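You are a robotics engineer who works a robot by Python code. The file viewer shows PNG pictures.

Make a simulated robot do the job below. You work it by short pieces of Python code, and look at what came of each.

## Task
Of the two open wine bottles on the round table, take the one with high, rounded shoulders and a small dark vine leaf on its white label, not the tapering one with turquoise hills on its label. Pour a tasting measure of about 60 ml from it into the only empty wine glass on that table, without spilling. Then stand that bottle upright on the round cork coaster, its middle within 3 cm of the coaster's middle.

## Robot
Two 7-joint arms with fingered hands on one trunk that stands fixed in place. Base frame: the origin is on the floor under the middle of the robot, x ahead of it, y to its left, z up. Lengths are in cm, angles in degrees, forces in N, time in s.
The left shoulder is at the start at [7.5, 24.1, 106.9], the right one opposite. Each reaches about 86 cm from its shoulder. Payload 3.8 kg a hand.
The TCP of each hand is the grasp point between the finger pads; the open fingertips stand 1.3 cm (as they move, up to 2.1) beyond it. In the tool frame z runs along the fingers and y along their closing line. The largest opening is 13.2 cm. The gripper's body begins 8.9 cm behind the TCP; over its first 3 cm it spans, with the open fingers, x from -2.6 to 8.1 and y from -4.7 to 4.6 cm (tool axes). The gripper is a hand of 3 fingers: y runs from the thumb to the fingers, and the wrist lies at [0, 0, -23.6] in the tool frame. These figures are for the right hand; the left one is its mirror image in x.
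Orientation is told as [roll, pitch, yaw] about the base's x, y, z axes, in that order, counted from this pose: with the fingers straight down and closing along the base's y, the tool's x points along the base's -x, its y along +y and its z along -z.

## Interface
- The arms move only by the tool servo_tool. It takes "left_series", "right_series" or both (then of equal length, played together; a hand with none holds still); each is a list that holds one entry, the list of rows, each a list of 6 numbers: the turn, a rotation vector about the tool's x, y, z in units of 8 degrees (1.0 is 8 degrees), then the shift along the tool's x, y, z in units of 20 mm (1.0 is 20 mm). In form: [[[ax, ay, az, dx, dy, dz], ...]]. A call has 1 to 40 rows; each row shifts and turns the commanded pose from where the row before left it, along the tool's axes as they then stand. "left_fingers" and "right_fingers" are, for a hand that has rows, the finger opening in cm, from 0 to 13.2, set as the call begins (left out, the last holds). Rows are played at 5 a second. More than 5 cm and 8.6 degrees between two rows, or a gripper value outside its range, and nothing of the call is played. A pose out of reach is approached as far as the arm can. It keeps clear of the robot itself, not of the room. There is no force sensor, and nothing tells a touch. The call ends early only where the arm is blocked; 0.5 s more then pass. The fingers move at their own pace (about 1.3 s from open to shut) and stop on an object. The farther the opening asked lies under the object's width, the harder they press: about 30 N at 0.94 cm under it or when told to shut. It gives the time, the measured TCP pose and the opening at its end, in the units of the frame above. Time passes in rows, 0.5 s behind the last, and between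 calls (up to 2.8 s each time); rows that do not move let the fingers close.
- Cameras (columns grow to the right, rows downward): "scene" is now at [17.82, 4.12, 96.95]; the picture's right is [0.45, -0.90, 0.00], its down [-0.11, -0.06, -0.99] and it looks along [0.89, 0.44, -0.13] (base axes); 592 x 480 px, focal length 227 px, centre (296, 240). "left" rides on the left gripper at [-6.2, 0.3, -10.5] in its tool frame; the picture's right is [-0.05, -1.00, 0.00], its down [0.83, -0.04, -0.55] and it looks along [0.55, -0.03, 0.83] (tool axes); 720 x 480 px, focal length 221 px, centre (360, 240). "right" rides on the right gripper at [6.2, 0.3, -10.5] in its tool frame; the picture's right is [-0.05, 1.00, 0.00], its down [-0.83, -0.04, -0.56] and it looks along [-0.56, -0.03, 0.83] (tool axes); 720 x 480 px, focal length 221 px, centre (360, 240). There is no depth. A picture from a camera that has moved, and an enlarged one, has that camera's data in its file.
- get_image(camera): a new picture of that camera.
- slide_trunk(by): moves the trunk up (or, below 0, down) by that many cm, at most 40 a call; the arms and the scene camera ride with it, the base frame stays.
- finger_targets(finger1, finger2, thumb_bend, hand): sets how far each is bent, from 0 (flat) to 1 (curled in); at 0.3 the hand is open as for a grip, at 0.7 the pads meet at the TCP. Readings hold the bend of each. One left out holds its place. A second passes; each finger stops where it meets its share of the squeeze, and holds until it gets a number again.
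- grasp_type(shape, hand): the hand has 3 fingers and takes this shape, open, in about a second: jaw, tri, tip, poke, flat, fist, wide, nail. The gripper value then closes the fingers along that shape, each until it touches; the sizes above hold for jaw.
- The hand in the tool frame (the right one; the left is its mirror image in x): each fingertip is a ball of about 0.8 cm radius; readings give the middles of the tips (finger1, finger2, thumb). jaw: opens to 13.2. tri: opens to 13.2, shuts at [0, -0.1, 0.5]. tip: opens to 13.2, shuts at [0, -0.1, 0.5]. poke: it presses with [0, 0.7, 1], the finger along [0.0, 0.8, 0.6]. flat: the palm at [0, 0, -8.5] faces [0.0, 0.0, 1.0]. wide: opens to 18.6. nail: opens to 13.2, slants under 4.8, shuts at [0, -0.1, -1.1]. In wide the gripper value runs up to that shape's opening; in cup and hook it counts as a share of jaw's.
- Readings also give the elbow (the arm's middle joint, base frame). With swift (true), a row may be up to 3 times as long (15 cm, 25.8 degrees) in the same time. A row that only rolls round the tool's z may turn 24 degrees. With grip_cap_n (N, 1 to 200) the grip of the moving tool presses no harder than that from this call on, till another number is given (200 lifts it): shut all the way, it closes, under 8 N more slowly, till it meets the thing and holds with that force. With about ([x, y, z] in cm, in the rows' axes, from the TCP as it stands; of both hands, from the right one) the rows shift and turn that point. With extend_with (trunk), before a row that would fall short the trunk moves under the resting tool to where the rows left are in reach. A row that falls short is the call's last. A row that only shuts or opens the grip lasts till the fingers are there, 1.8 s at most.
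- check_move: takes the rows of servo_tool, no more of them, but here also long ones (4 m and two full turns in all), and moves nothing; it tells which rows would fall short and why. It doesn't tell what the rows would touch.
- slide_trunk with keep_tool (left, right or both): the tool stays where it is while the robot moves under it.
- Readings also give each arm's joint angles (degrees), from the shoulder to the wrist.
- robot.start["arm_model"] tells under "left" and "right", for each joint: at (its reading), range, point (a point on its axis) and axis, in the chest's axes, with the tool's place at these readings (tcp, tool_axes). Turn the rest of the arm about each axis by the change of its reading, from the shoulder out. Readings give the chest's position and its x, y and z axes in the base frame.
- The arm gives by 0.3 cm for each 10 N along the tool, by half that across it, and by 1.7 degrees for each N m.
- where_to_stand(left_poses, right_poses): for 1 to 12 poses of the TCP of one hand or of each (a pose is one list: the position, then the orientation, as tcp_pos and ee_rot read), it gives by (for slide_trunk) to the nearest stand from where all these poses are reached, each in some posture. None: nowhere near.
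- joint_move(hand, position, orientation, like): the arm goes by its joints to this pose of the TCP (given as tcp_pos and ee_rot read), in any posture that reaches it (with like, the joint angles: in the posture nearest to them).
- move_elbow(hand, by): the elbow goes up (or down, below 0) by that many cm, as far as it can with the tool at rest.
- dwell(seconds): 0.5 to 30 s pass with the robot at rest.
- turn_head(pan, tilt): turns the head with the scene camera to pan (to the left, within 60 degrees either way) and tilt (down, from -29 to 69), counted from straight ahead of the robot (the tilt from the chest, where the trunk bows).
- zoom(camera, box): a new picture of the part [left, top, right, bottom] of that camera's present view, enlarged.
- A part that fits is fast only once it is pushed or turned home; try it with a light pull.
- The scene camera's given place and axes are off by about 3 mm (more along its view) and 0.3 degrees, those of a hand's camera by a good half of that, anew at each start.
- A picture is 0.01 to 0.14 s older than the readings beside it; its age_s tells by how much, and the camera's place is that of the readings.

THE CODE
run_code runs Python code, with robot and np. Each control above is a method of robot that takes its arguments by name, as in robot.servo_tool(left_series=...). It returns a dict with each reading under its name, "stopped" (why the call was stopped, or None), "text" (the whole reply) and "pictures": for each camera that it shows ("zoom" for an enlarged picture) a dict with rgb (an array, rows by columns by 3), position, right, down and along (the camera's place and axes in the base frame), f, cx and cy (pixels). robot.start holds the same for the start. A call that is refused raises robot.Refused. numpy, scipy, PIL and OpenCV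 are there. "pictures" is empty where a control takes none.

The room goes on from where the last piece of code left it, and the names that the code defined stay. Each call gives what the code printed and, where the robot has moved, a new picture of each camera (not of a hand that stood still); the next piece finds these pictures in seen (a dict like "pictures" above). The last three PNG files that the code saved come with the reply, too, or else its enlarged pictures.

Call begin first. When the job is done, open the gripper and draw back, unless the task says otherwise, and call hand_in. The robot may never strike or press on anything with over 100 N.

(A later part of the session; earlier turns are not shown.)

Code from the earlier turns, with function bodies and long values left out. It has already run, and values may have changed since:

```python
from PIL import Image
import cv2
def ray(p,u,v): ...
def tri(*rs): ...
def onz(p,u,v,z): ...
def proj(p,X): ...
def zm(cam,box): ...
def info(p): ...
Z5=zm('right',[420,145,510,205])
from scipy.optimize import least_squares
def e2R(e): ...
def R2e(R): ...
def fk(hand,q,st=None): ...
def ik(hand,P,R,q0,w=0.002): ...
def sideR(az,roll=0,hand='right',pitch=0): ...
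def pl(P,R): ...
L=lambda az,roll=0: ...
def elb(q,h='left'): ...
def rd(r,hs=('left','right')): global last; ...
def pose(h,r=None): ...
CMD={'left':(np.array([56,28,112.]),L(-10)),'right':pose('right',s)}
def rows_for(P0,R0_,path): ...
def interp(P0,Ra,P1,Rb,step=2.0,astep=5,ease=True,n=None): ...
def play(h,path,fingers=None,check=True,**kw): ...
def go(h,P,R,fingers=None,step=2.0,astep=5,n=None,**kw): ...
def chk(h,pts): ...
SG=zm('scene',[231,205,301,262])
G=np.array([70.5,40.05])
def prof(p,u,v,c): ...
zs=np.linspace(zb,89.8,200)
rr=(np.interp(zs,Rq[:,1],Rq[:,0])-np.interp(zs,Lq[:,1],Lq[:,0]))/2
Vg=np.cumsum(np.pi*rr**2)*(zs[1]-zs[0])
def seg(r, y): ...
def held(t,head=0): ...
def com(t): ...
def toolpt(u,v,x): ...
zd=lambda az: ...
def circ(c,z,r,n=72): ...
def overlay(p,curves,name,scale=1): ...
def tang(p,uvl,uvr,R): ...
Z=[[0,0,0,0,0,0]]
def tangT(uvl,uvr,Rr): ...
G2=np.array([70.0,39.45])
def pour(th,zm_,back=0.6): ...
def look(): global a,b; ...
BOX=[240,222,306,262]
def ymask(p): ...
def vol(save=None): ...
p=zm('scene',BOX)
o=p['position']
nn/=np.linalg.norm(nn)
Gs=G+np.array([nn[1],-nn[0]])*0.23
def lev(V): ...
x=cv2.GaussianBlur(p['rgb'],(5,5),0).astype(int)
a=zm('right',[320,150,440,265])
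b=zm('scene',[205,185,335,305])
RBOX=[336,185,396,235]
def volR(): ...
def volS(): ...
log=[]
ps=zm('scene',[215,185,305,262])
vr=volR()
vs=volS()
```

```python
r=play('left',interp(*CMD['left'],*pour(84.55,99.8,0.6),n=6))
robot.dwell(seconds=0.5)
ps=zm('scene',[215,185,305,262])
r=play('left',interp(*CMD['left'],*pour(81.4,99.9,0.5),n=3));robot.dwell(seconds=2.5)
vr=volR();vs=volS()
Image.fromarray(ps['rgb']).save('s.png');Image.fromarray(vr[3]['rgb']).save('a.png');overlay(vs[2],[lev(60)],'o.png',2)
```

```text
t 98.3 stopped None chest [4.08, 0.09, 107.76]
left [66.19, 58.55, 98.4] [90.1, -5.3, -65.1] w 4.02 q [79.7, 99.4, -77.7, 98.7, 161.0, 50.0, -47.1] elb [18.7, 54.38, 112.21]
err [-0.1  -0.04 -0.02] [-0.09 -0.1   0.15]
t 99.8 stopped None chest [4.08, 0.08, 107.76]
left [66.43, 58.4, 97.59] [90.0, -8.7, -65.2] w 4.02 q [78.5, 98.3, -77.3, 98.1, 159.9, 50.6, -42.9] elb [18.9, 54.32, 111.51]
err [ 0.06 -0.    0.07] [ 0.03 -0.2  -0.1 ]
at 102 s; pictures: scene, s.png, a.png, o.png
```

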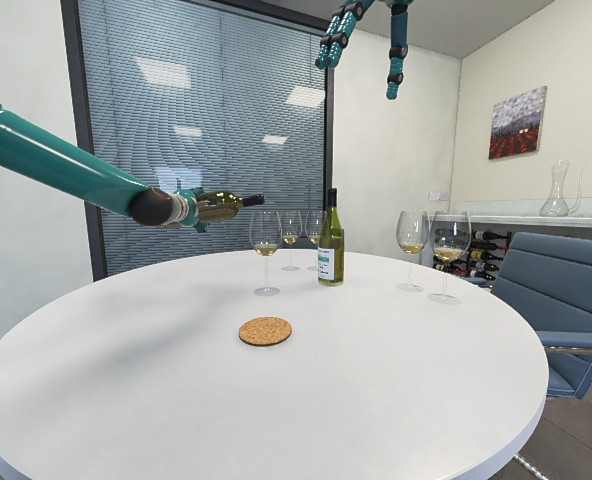

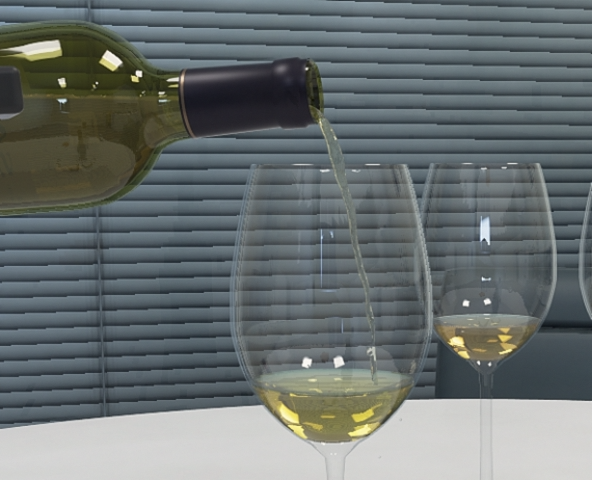

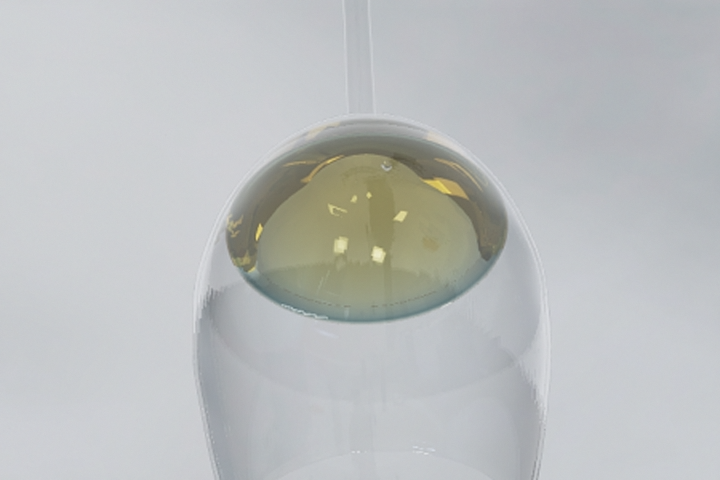

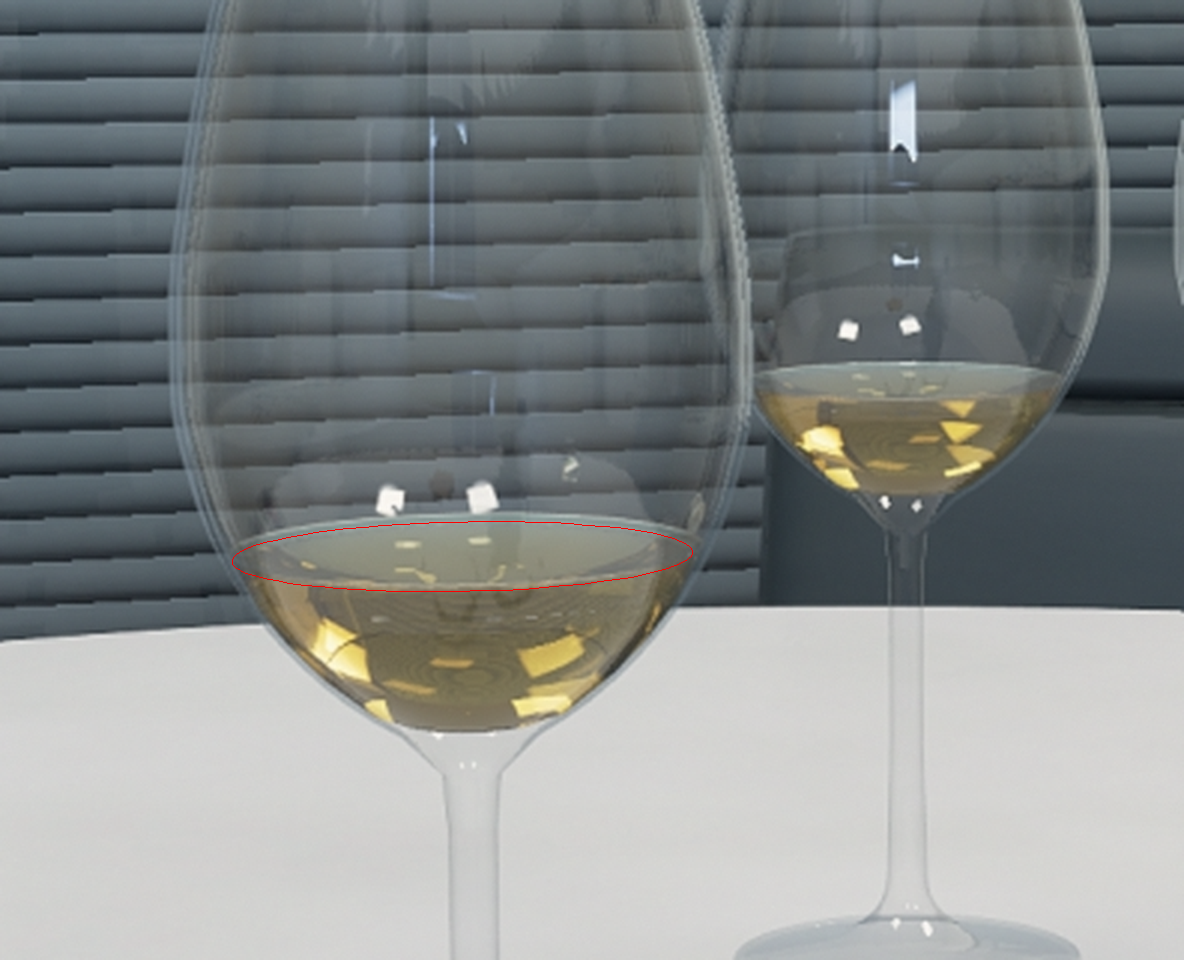

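```python
r=go('left',*pour(74,101.0,0.6),step=0.6,astep=1.5)
r=go('left',*pour(64,104,0.8),step=1.0,astep=2)
r=go('left',[62,63,97],L(25,50),step=1.5,astep=3)
r=go('left',[60,61,94],L(25,0),step=1.5,astep=3)
robot.dwell(seconds=1)
c1=zm('right',[370,60,460,135]);c2=zm('scene',[225,300,305,365]);c3=zm('scene',[110,135,250,285])
```

```text
t 104.1 stopped None chest [4.02, 0.2, 108.14]
left [66.59, 58.23, 96.18] [89.7, -16.1, -64.8] w 4.02 q [77.0, 96.2, -77.3, 96.9, 159.0, 51.6, -35.1] elb [19.7, 54.16, 110.74]
err [ 0.07  0.15 -0.11] [ 0.24  0.19 -0.1 ]
t 106.1 stopped None chest [4.01, 0.19, 108.14]
left [66.95, 57.25, 96.32] [89.7, -26.0, -65.0] w 4.02 q [76.0, 95.4, -75.2, 97.3, 159.8, 52.1, -26.9] elb [19.77, 54.1, 110.34]
err [ 0.05 -0.02  0.04] [0.3 0.  0. ]
t 107.9 stopped None chest [4.01, 0.21, 108.14]
left [62.03, 63.14, 97.0] [90.1, -39.9, -65.2] w 4.01 q [68.3, 104.7, -74.4, 98.7, 152.0, 48.0, -0.3] elb [15.43, 54.68, 113.49]
err [0.03 0.14 0.  ] [ 0.03 -0.15  0.1 ]
t 113.6 stopped None chest [4.01, 0.2, 108.14]
left [60.02, 61.12, 93.94] [12.1, -90.0, 12.9] w 3.98 q [61.2, 103.8, -71.2, 103.4, 150.4, 54.6, 50.4] elb [15.22, 55.05, 112.72]
err [ 0.02  0.12 -0.06] [0. 0. 0.]
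at 115 s; pictures: scene, left, 166_zoom.png, 167_zoom.png, 168_zoom.png
```

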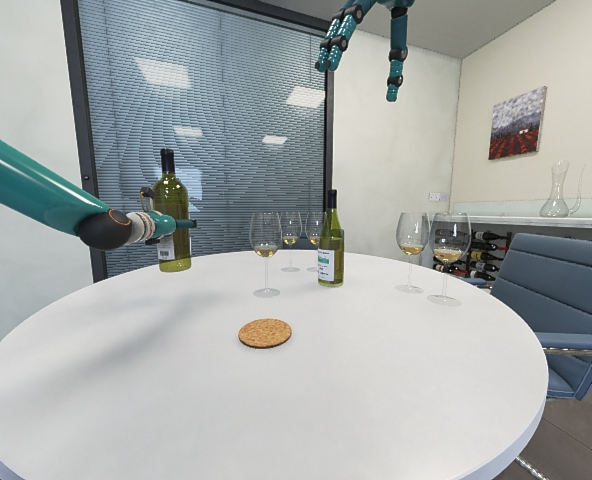

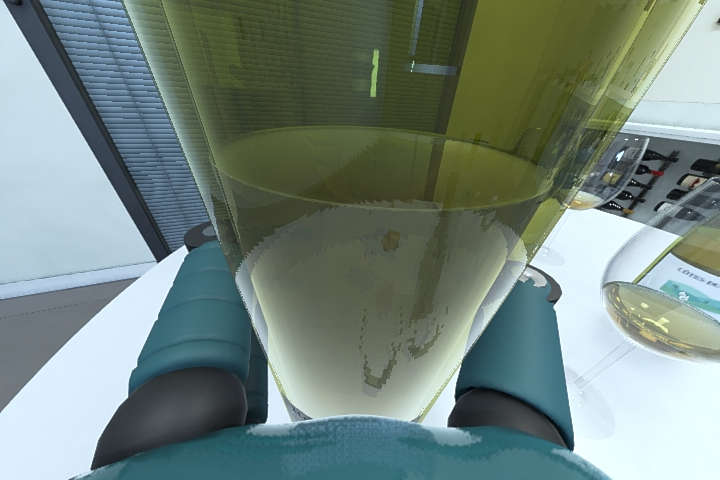

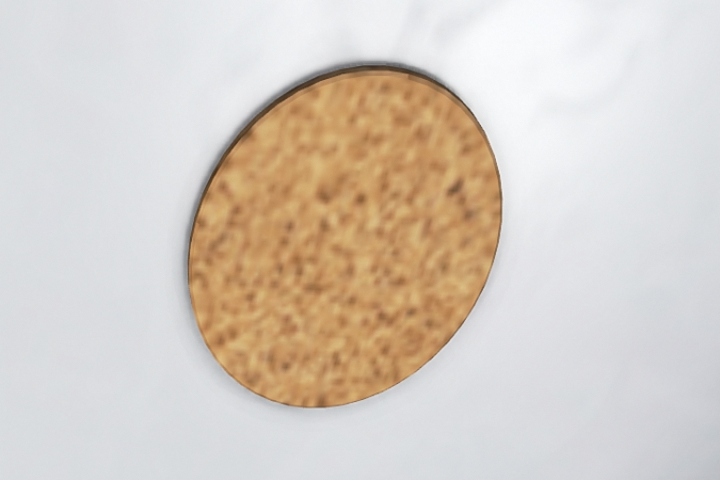

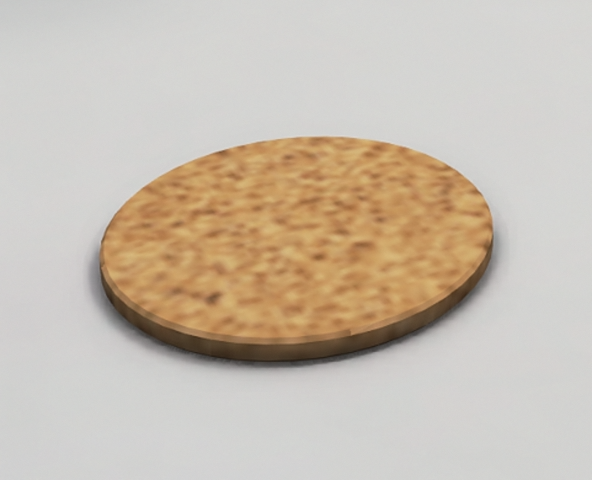

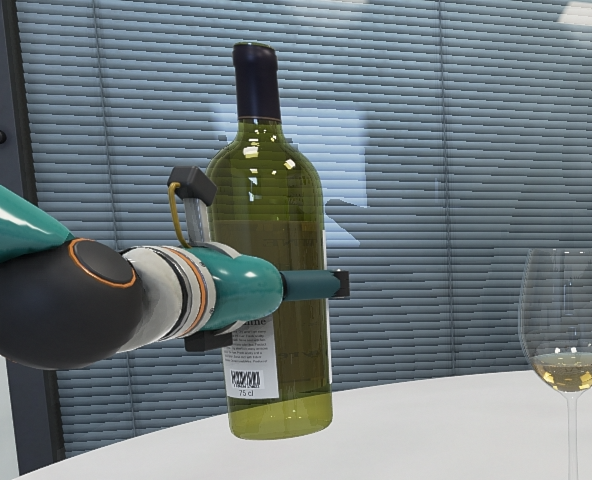

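```python
print('dark spot',tri(ray(c1,455,188),ray(c2,213,298)),tri(ray(c1,455,188),ray(Z5,355,136)))
def fitc(p,pts,z):
    E=np.array([onz(p,u,v,z) for u,v in pts]);r=least_squares(lambda c:np.hypot(E[:,0]-c[0],E[:,1]-c[1])-c[2],[52,28,5]);return r.x
for z in (74,74.5):
    print(z,fitc(c1,[(190,275),(230,160),(300,90),(380,69),(460,105),(501,200),(470,315),(400,380),(310,407),(225,370)],z),fitc(c2,[(101,250),(160,178),(320,136),(440,160),(492,220),(420,310),(280,343),(150,318)],z))
Cc=np.array([52.2,28.3])
az=-25
over=np.r_[Cc,89.6]+4.35*zd(az)
way=[([56,48,92],L(5)),(over+[0,4,1],L(-18)),(over,L(az))]
c=chk('left',way+[(over-[0,0,3.2],L(az)),(over-[0,0,3.2]-13*zd(az),L(az))])
```

```text
dark spot (array([48.45, 27.88, 74.43]), [0.13, 0.13]) (array([48.47, 27.74, 75.32]), [0.14, 0.14])
74 [52.08 28.24  5.02] [52.7  28.11  5.12]
74.5 [52.07 28.    4.97] [51.95 27.59  5.01]
every row is in reach
left fingertips at the last pose, as now bent (base frame): [[45.3, 33.4, 87.5], [45.3, 33.4, 85.1], [43.2, 29.1, 86.3]]
at 115 s; pictures: scene
```

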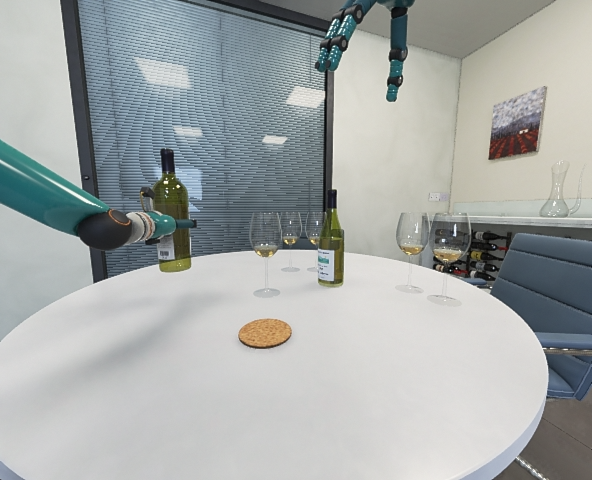

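```python
Cc=np.array([52.1,28.0])
over=np.r_[Cc,89.6]+4.35*zd(az)
for P,R in [([56,48,92],L(5)),(over+[0,4,1],L(-18)),(over,L(az))]:
    r=go('left',P,R,step=1.6,astep=3)
robot.dwell(seconds=1)
c1=zm('right',[350,60,500,260]);c2=zm('scene',[160,130,370,370])
```

```text
t 117.5 stopped None chest [4.0, 0.19, 108.14]
left [55.91, 48.11, 92.04] [-63.1, -89.9, 68.0] w 4.01 q [54.4, 107.0, -71.9, 119.4, 130.3, 57.5, 58.5] elb [14.06, 55.05, 113.53]
err [-0.09  0.11  0.04] [ 0.1   0.05 -0.09]
t 122.0 stopped None chest [3.84, 0.01, 108.64]
left [56.12, 30.24, 90.67] [-80.6, -89.9, 62.4] w 3.99 q [56.9, 95.4, -69.7, 124.7, 119.1, 48.3, 51.3] elb [17.51, 55.08, 108.96]
err [0.08 0.08 0.07] [ 0.2   0.02 -0.1 ]
t 123.4 stopped None chest [4.06, 0.14, 108.0]
left [56.13, 26.37, 89.45] [-80.5, -89.8, 55.3] w 3.98 q [57.9, 92.6, -68.4, 123.9, 114.4, 43.4, 53.1] elb [18.62, 54.51, 106.59]
err [ 0.09  0.21 -0.15] [ 0.2   0.03 -0.2 ]
at 124 s; pictures: scene, left, 176_zoom.png, 177_zoom.png
```

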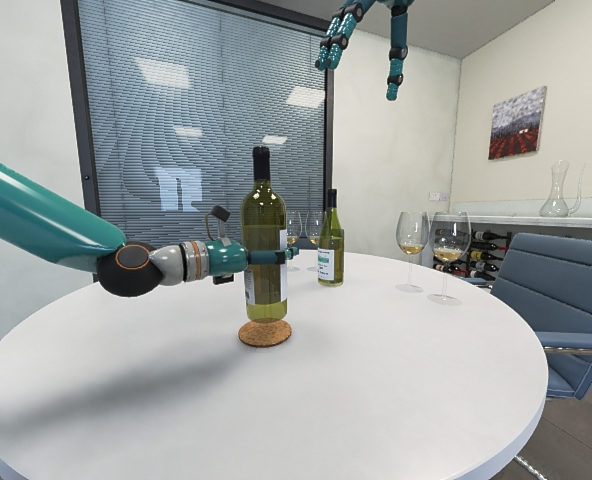

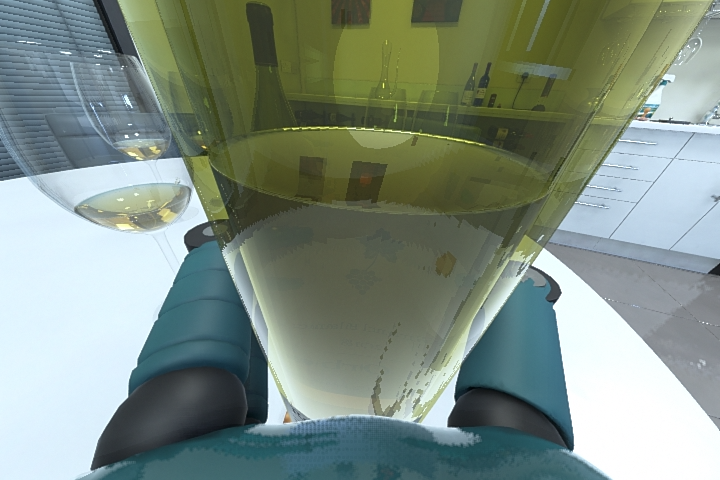

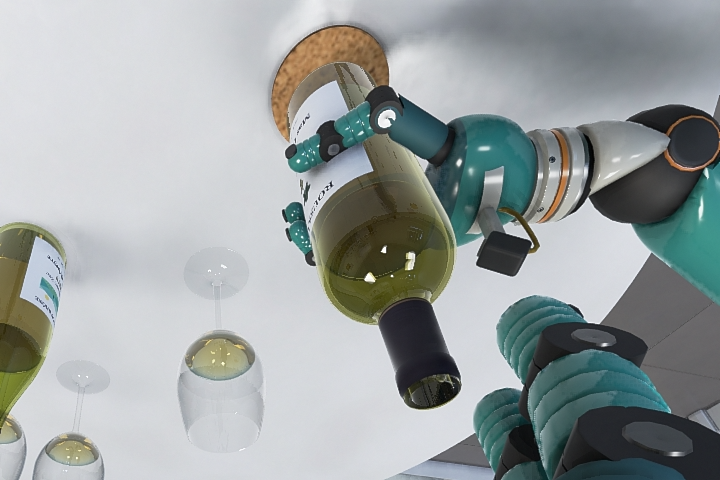

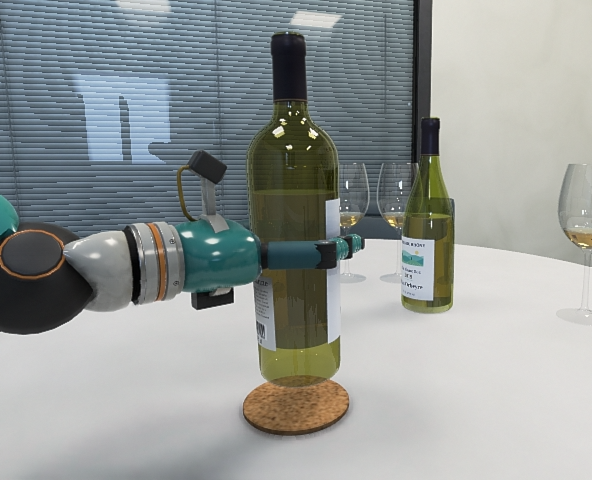

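```python
Mo,e=tri(ray(c1,432,391),ray(c2,288,36));print('mouth',Mo,e)
# fit the axis to silhouette points
sil=[(c2,259,365,77.),(c2,341,360,77.),(c2,247,175,93.),(c2,340,175,93.),(c2,273,95,99.),(c2,306,95,99.),(c1,288,112,77.),(c1,373,84,77.),(c1,321,278,93.),(c1,455,235,93.)]
radh=lambda h:np.interp(h,[0.5,12,15,19.3,21,24.8,29],[3.8,4.02,4.12,4.12,3.8,1.52,1.52])
def res(x):
    B=np.array([x[0],x[1],77.4]);u=np.array([x[2],x[3],1]);u/=np.linalg.norm(u);out=[]
    for p,uu,vv,_ in sil:
        o,d=ray(p,uu,vv);n=np.cross(d,u);dist=abs((o-B)@n)/np.linalg.norm(n)
        st=np.linalg.lstsq(np.c_[u,-d],o-B,rcond=None)[0]
        out.append(dist-radh(st[0]))
    out+=list(np.cross(Mo-B,u)[:2])
    return np.array(out)
f=least_squares(res,[52,28,0,0]);print(f.x[:2],np.degrees(f.x[2:]),f.fun)
overlay(c2,[circ(f.x[:2],77.45,3.6),circ([51.95,27.6],74.5,5)],'o.png',2)
print(tangT((220,240),(546,240),4.03))
```

```text
mouth [ 51.7   27.67 107.83] [0.02, 0.02]
[52.17 27.33] [-0.92  0.67] [-0.03  0.09 -0.12  0.09 -0.05 -0.13 -0.4  -0.44 -0.01  0.19 -0.02 -0.02]
(np.float64(-0.2508667193270003), np.float64(-4.405119431012807))
at 124 s; pictures: o.png
```

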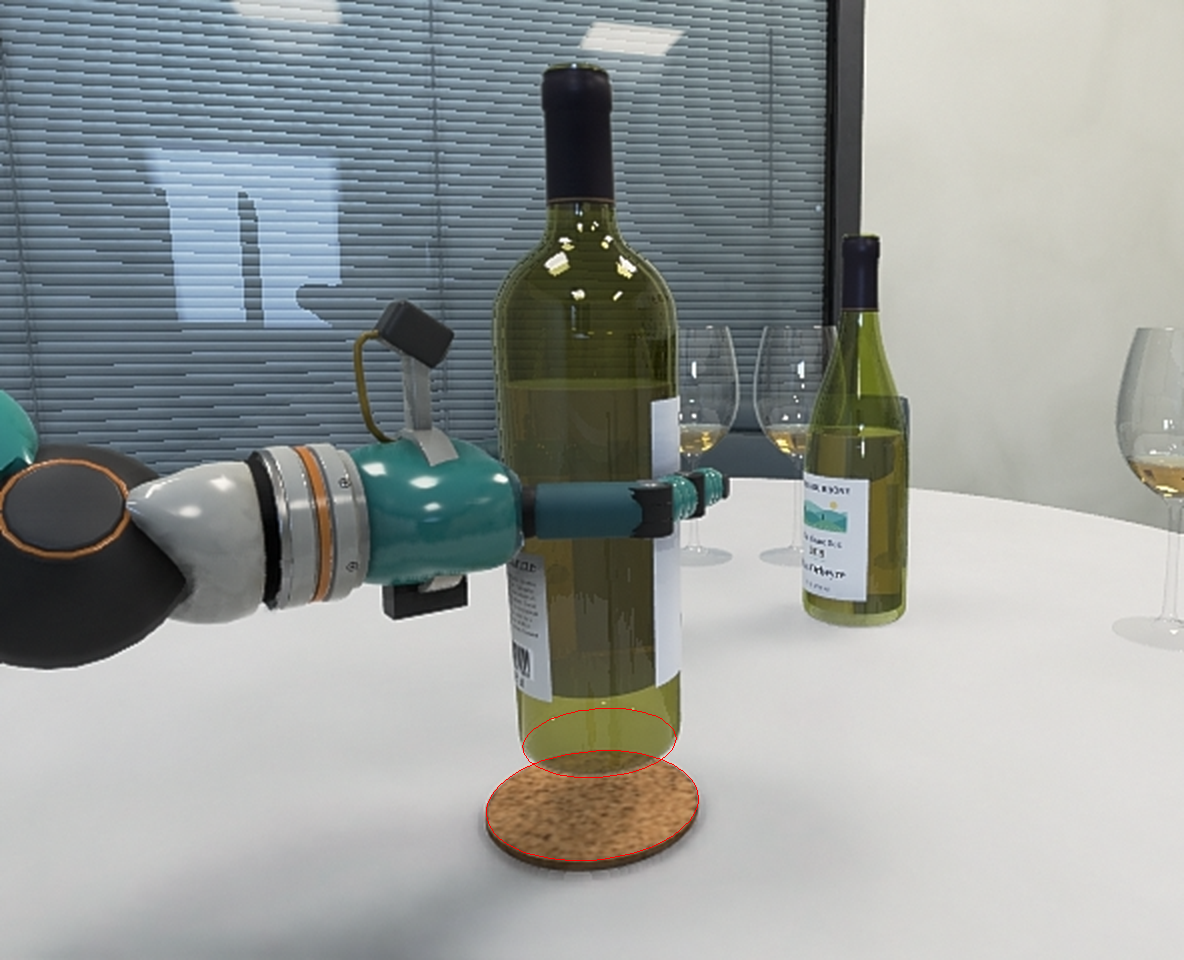

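```python
Rs=sideR(az,0,'left',1.0)
Ps=CMD['left'][0]+np.array([0.05,0.2,-2.4])
r=go('left',Ps,Rs,step=0.5)
c2=zm('scene',[220,285,310,360])
overlay(c2,[circ([51.95,27.6],74.5,3.5),circ([51.95,27.6],74.5,5)],'o.png',2)
```

```text
t 126.5 stopped None chest [4.06, 0.13, 108.0]
left [56.11, 26.55, 87.13] [-12.2, -88.9, -12.9] w 3.98 q [56.5, 90.2, -69.1, 121.5, 112.4, 43.3, 53.5] elb [18.53, 54.64, 105.5]
err [ 0.02  0.19 -0.07] [ 0.1   0.08 -0.23]
at 126 s; pictures: scene, left, o.png
```

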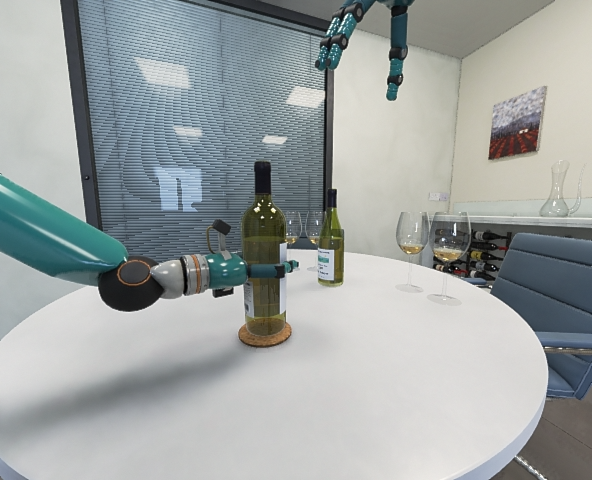

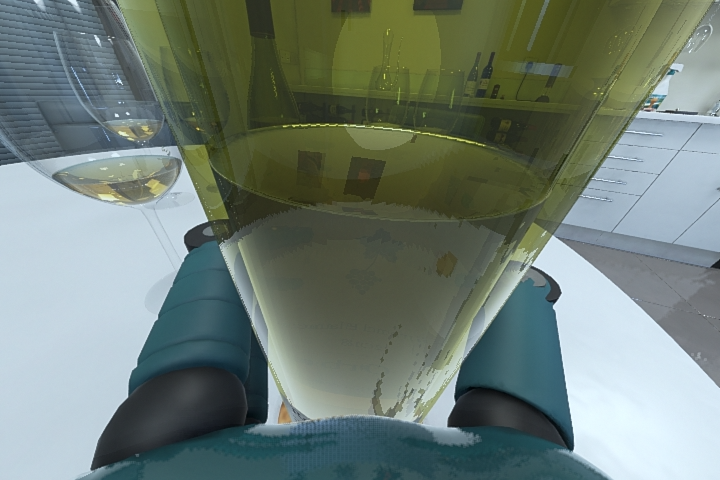

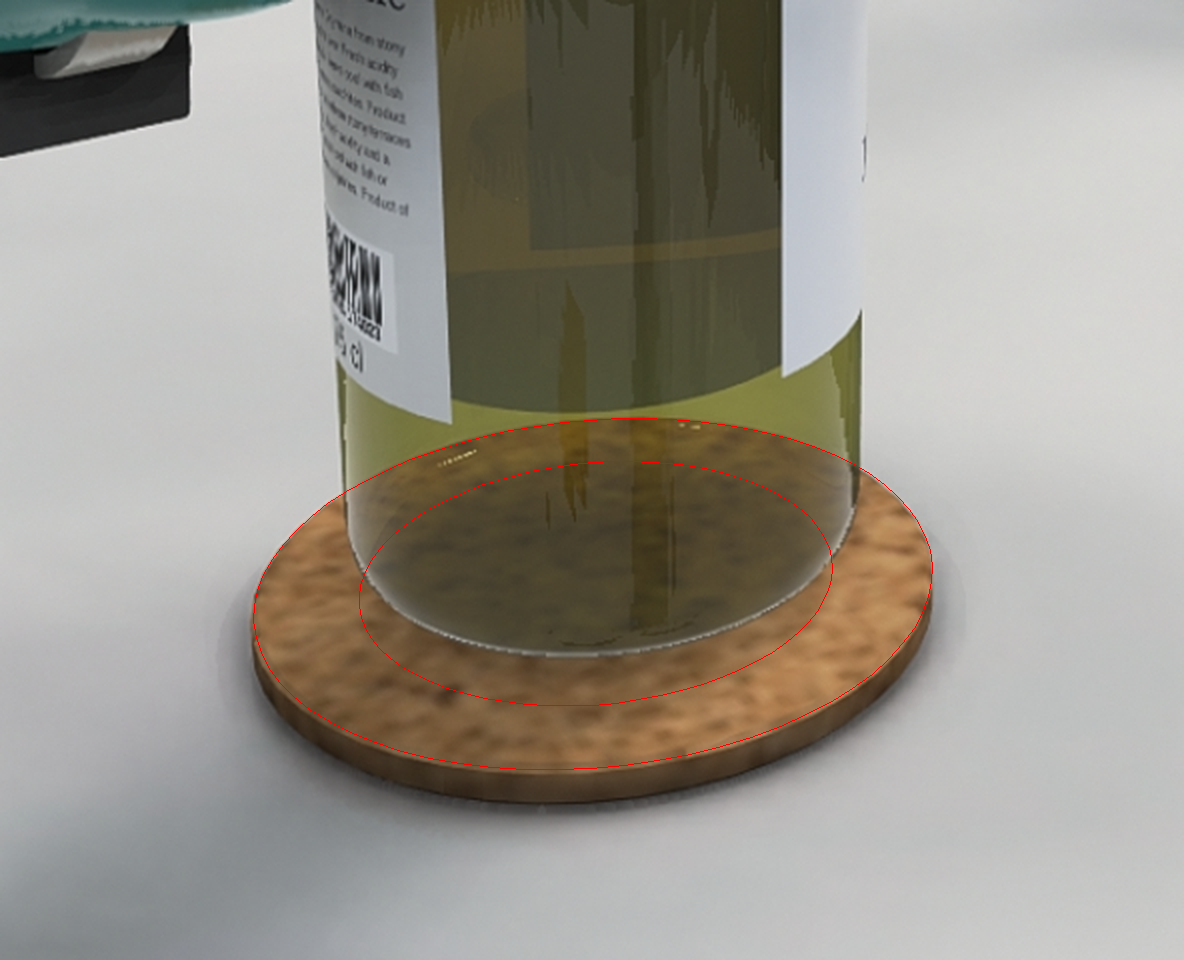

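```python
def edge():
    p=zm('scene',[220,285,310,360]);x=cv2.GaussianBlur(p['rgb'],(3,3),0).astype(float)
    pr_=(x[300:380,270:300,0]-x[300:380,270:300,1]).mean(1)
    k=np.argmax(pr_>22);return 300+k,p
print(edge()[0])
for dz in (0.35,0.2,0.15,0.15):
    r=go('left',CMD['left'][0]-[0,0,dz],Rs,n=2);e_,c2=edge();print('edge',e_)
overlay(c2,[circ([51.95,27.6],74.5,3.5),circ([51.95,27.6],74.5,5)],'o.png',2)
```

```text
331
t 127.3 stopped None chest [4.06, 0.13, 108.0]
left [56.02, 26.43, 86.88] [-12.3, -88.9, -12.7] w 4.01 q [56.2, 89.9, -69.2, 121.1, 111.8, 43.4, 53.8] elb [18.82, 54.47, 105.27]
err [-0.07  0.07  0.03] [ 0.    0.07 -0.23]
edge 341
t 128.0 stopped None chest [4.06, 0.14, 108.0]
left [56.13, 26.34, 86.67] [-13.3, -88.9, -11.8] w 4.01 q [56.1, 89.5, -69.2, 120.9, 111.7, 43.5, 53.7] elb [18.54, 54.58, 105.12]
err [ 0.04 -0.02  0.02] [ 0.1   0.07 -0.25]
edge 348
t 128.8 stopped None chest [4.04, 0.12, 108.01]
left [56.13, 26.4, 86.65] [-9.7, -88.9, -15.3] w 4.01 q [56.0, 89.5, -69.2, 120.8, 111.5, 43.5, 53.7] elb [18.54, 54.58, 105.12]
err [0.04 0.04 0.15] [ 0.    0.08 -0.19]
edge 350
t 129.4 stopped None chest [4.02, 0.11, 108.01]
left [56.15, 26.42, 86.64] [-9.1, -88.8, -16.0] w 4.01 q [56.0, 89.5, -69.2, 120.7, 111.5, 43.5, 53.8] elb [18.54, 54.58, 105.12]
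err [0.06 0.06 0.29] [ 0.1   0.19 -0.19]
edge 350
at 129 s; pictures: scene, left, o.png
```

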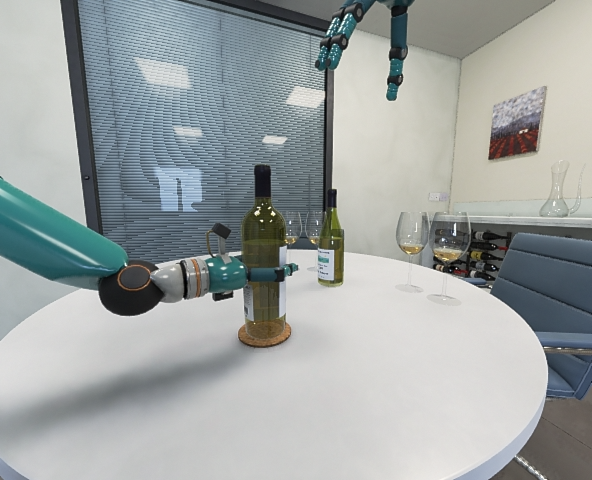

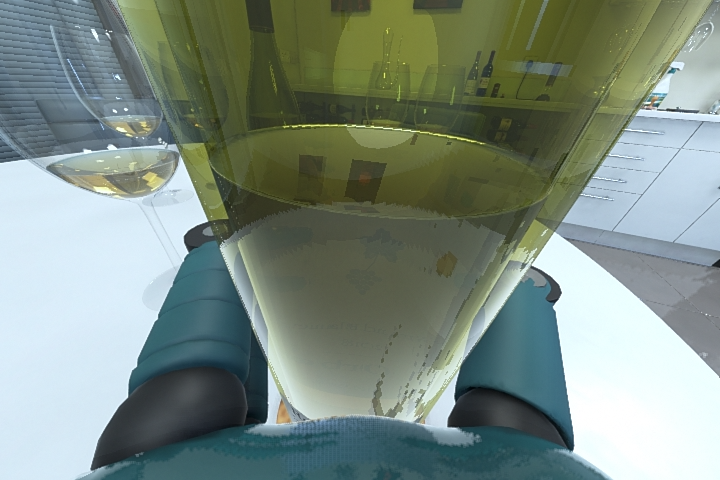

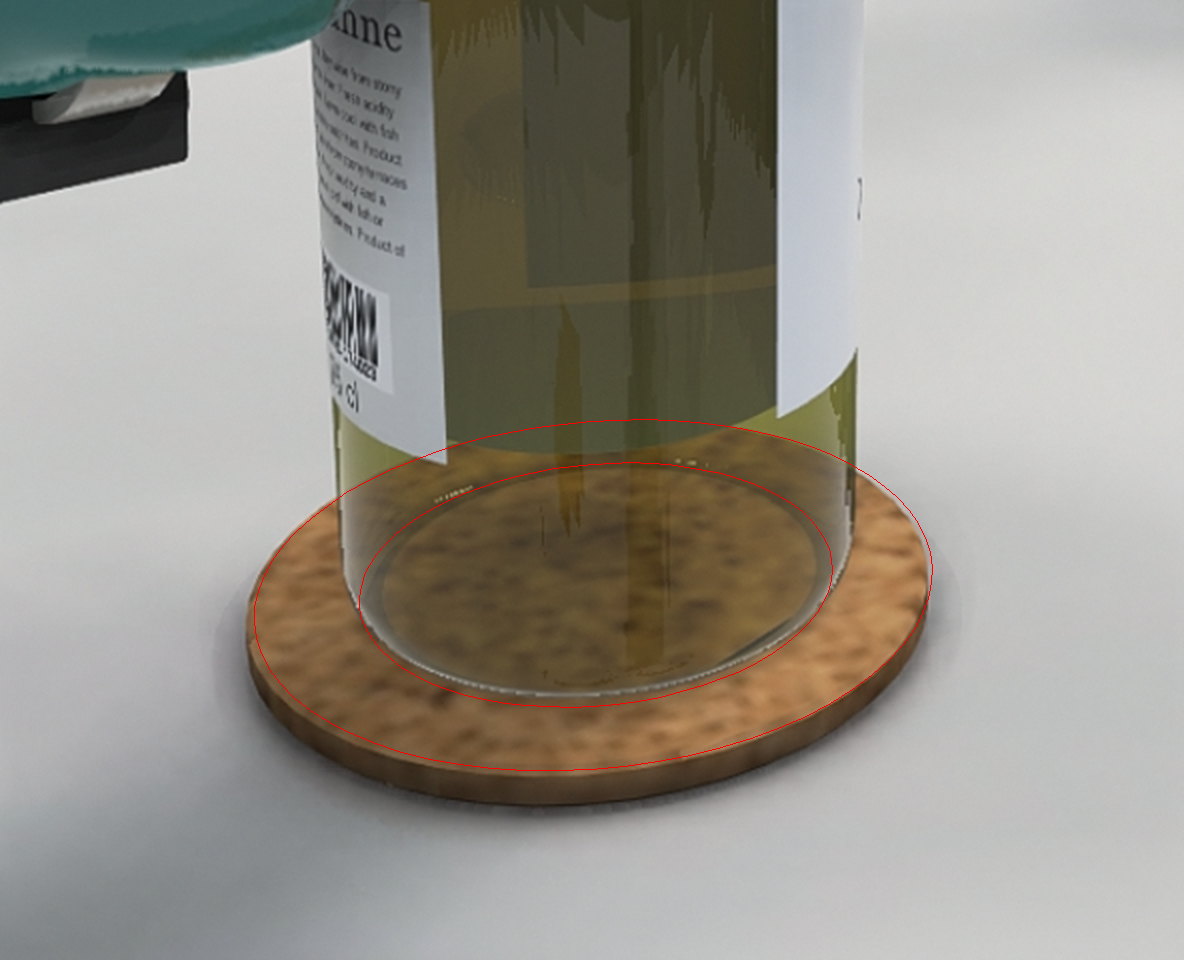

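```python
r=go('left',CMD['left'][0]+[0,0,0.1],Rs,n=2)
for w in (4.6,6.5,13.2):
    r=robot.servo_tool(left_series=[Z*5],left_fingers=w);rd(r,('left',))
c1=zm('right',[350,60,500,260]);c2=zm('scene',[160,130,370,370])
Image.fromarray(robot.get_image(camera='left')['pictures']['left']['rgb']).save('l.png');Image.fromarray(c1['rgb']).save('a.png');Image.fromarray(c2['rgb']).save('b.png')
```

```text
t 129.8 stopped None chest [4.02, 0.11, 108.01]
left [56.17, 26.41, 86.62] [-8.3, -88.6, -16.8] w 4.01 q [56.1, 89.6, -69.2, 120.8, 111.9, 43.2, 53.5] elb [19.09, 54.38, 105.07]
err [0.08 0.05 0.17] [ 0.1   0.39 -0.2 ]
t 131.7 stopped None chest [4.05, 0.11, 107.99]
left [56.08, 26.53, 86.57] [7.0, -88.9, -31.8] w 4.52 q [55.9, 89.4, -69.2, 120.7, 111.6, 43.6, 53.3] elb [18.74, 54.36, 105.14]
t 133.7 stopped None chest [4.04, 0.13, 107.99]
left [56.05, 26.52, 86.55] [10.3, -88.9, -35.4] w 6.56 q [55.9, 89.4, -69.2, 120.6, 111.3, 43.6, 53.5] elb [18.74, 54.36, 105.14]
t 135.7 stopped None chest [4.04, 0.13, 107.99]
left [56.05, 26.53, 86.56] [10.5, -88.9, -35.4] w 13.1 q [55.9, 89.4, -69.2, 120.6, 111.4, 43.6, 53.5] elb [18.74, 54.36, 105.14]
at 136 s; pictures: scene, left, l.png, a.png, b.png
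```

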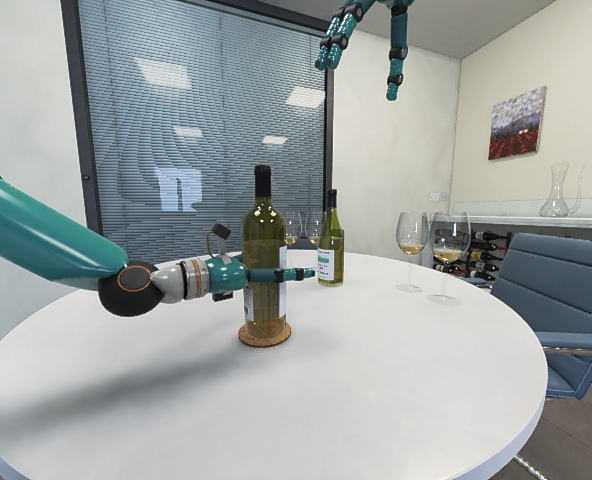

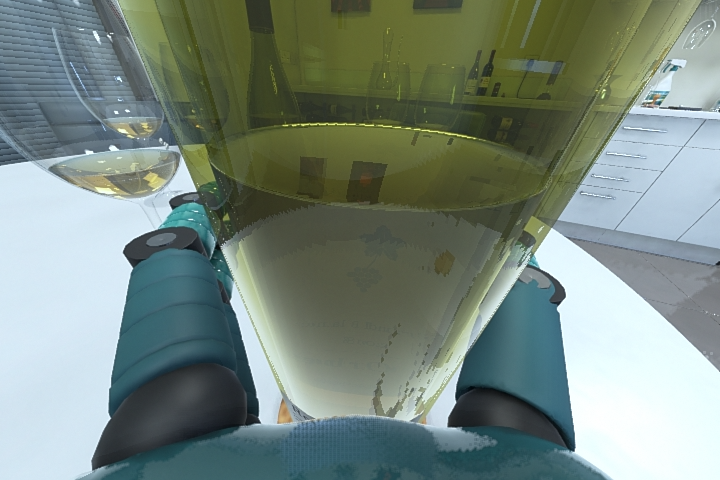

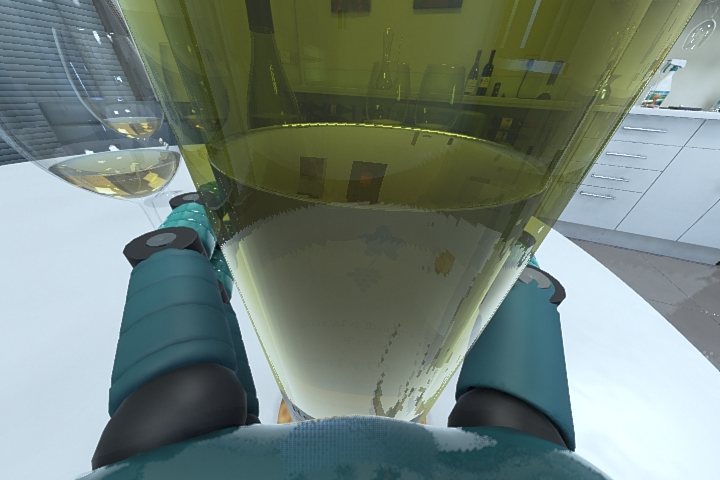

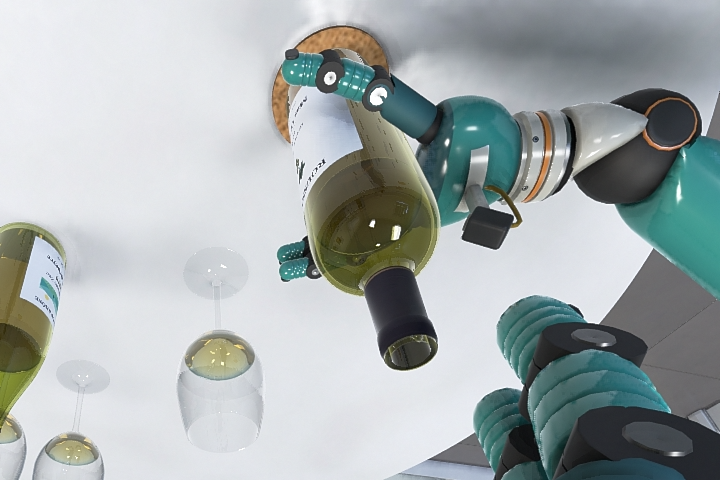

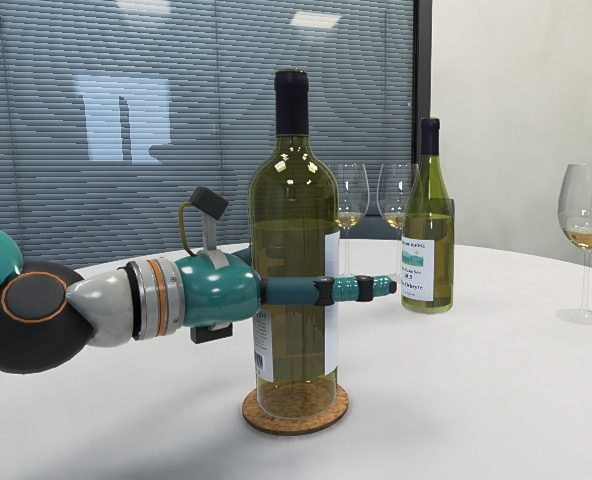

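```python
P0=CMD['left'][0]
c=chk('left',[(P0-13*zd(az),Rs),([42,50,92],L(-10))])
r=go('left',P0-2*zd(az),Rs,step=0.6)
r=go('left',P0-13*zd(az),Rs,step=1.5)
```

```text
every row is in reach
left fingertips at the last pose, as now bent (base frame): [[43.8, 57.3, 93.2], [43.8, 57.3, 90.8], [41.1, 42.6, 92.0]]
t 137.2 stopped None chest [4.05, 0.13, 107.99]
left [54.24, 27.35, 86.64] [11.1, -88.9, -36.1] w 13.18 q [53.4, 92.0, -69.4, 122.9, 109.0, 45.6, 55.1] elb [17.78, 54.87, 105.68]
err [-0.04  0.14  0.19] [-0.    0.08  0.21]
t 140.5 stopped None chest [4.05, 0.13, 107.99]
left [44.33, 31.94, 86.6] [9.8, -88.9, -34.8] w 13.18 q [39.9, 104.9, -74.0, 131.1, 93.9, 59.9, 64.9] elb [12.88, 55.81, 111.82]
err [0.02 0.08 0.15] [-0.    0.08  0.19]
at 141 s; pictures: scene, left
```

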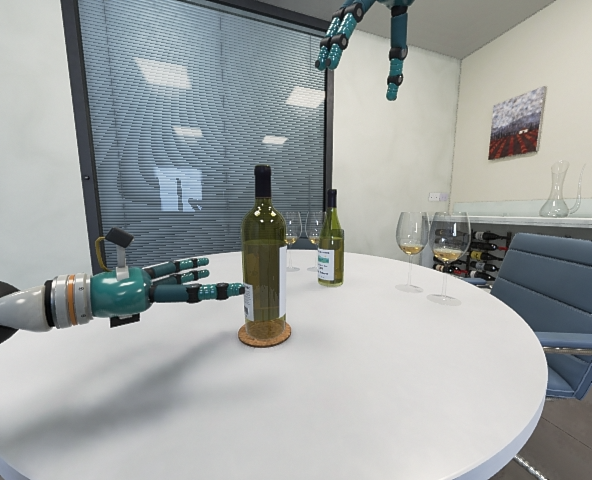

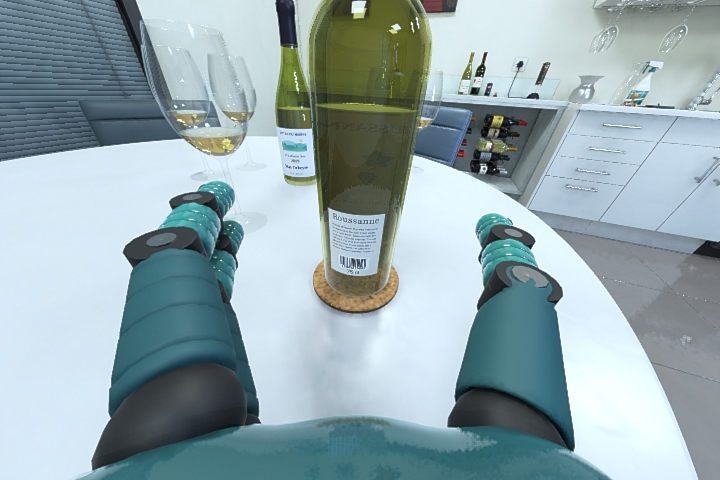

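```python
r=go('left',[42,50,92],L(-10),step=2)
robot.dwell(seconds=2)
d1=zm('right',[310,130,430,260]);Image.fromarray(d1['rgb']).save('a.png')
pl_=robot.get_image(camera='left')['pictures']['left'];uv=proj(pl_,[70.2,39.7,85]);print(uv)
d2=zm('left',[int(uv[0]-75),max(0,int(uv[1]-95)),int(uv[0]+75),int(uv[1]+85)]);Image.fromarray(d2['rgb']).save('b.png')
d3=zm('scene',[190,155,340,355]);Image.fromarray(d3['rgb']).save('c.png')
```

```text
t 143.8 stopped None chest [4.01, 0.06, 108.1]
left [42.02, 50.02, 92.04] [-33.4, -89.8, 23.4] w 13.18 q [37.0, 122.4, -82.9, 121.6, 94.2, 74.3, 89.0] elb [10.49, 53.01, 120.7]
err [0.02 0.02 0.04] [-0.    0.17 -0.11]
[385.89 181.13]
at 146 s; pictures: scene, left, a.png, b.png, c.png
```

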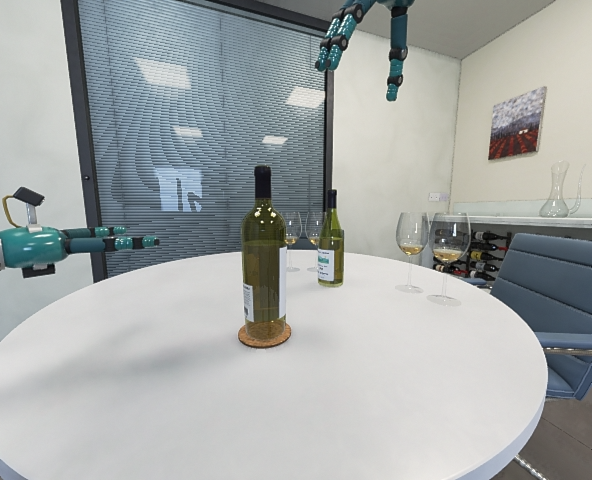

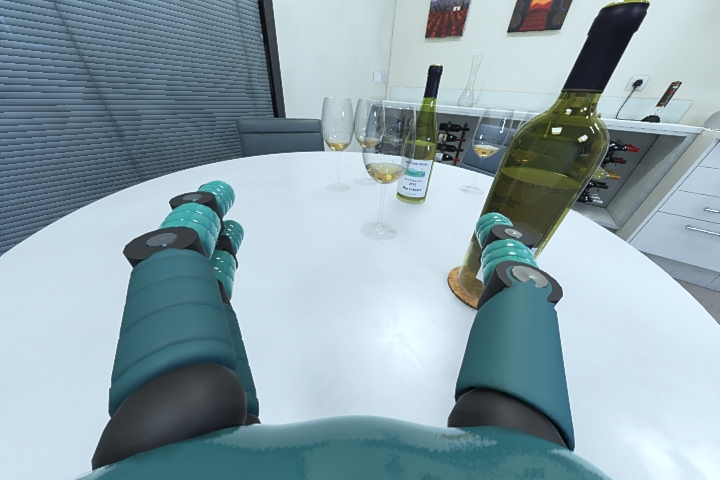

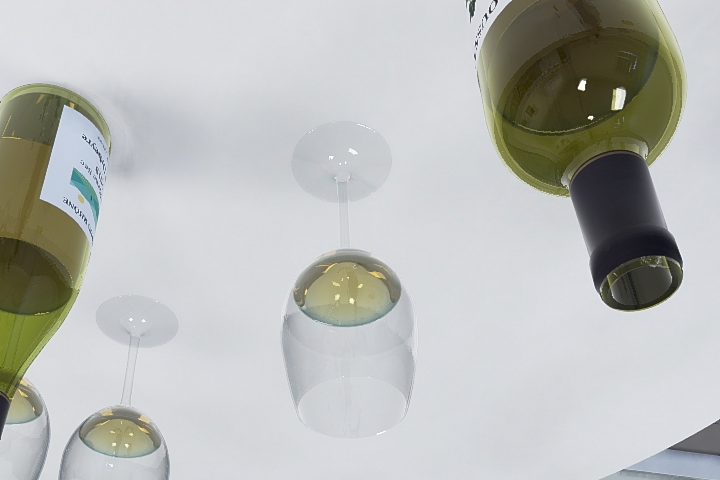

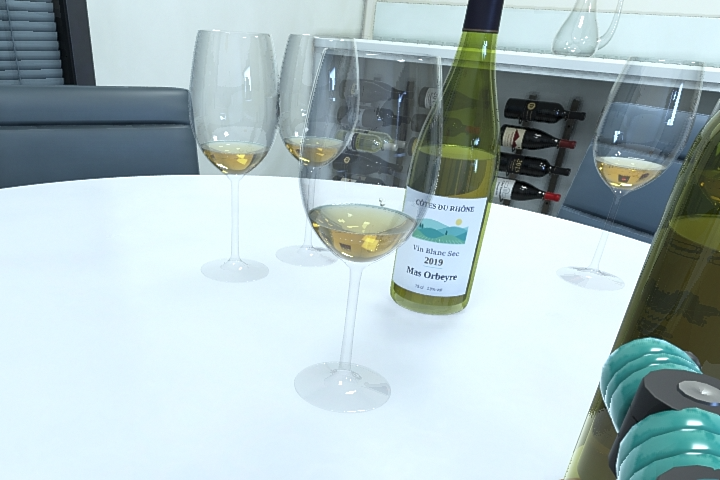

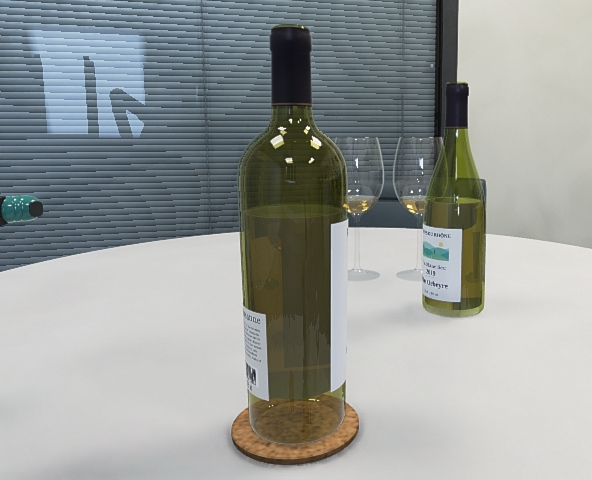

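```python
Bc=np.array([52.0,27.6])
print('level now',prof(d3,245,212,Bc),prof(d3,343,209,Bc),'top',prof(d3,290,27,Bc),'before: level 92.3, top 104.4')
Rr=e2R([0,-12,40])
c=chk('right',[([44,0,124],Rr)])
if 'every row' in c['text']: r=go('right',[44,0,124],Rr,step=2.5,astep=6)
e1=zm('scene',[220,285,310,360])
```

```text
level now [-3.63 91.46] [ 3.76 91.55] top [ -0.04 105.02] before: level 92.3, top 104.4
every row is in reach
right fingertips at the last pose, as now bent (base frame): [[38.5, 5.1, 123.2], [40.3, 6.6, 123.7], [48.9, -5.6, 123.5]]
t 149.2 stopped None chest [4.01, 0.06, 108.1]
right [44.01, 0.06, 124.11] [-0.1, -12.3, 40.0] w 13.18 q [159.1, 46.8, -78.0, 74.8, -55.3, 103.7, 120.8] elb [30.27, -27.61, 133.16]
err [0.01 0.06 0.11] [ 0.1 -0.3  0. ]
at 149 s; pictures: scene, right, 213_zoom.png
```

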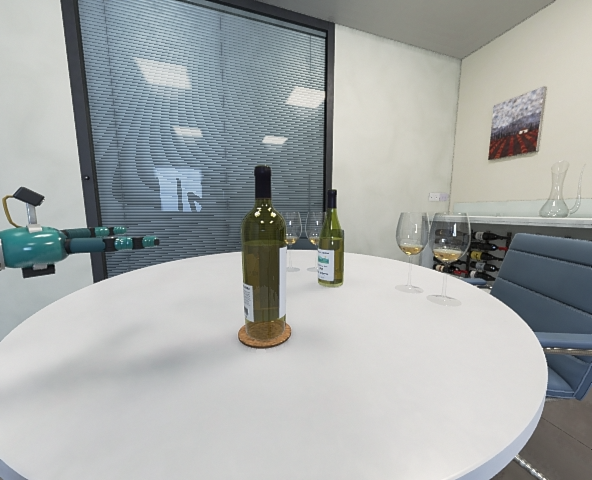

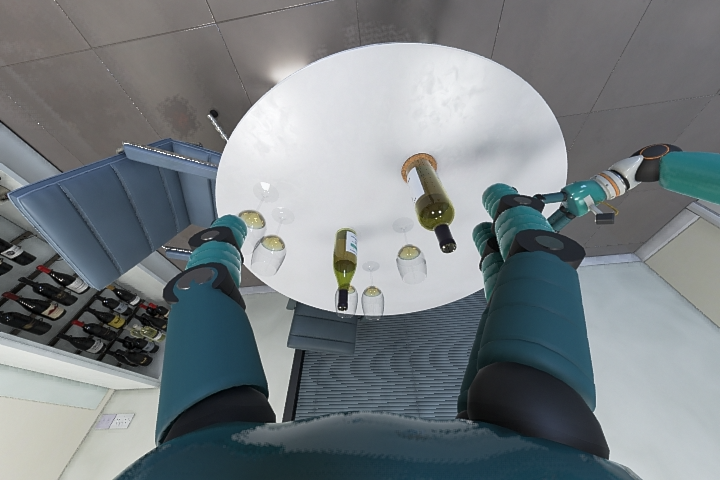

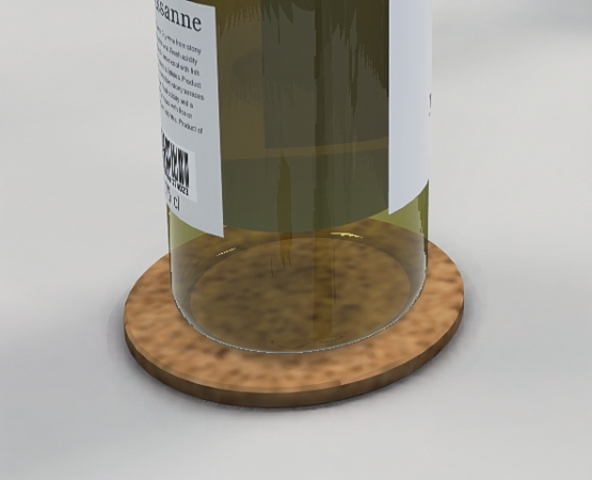

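Request:
hand_in()

```text
Handed in.
```

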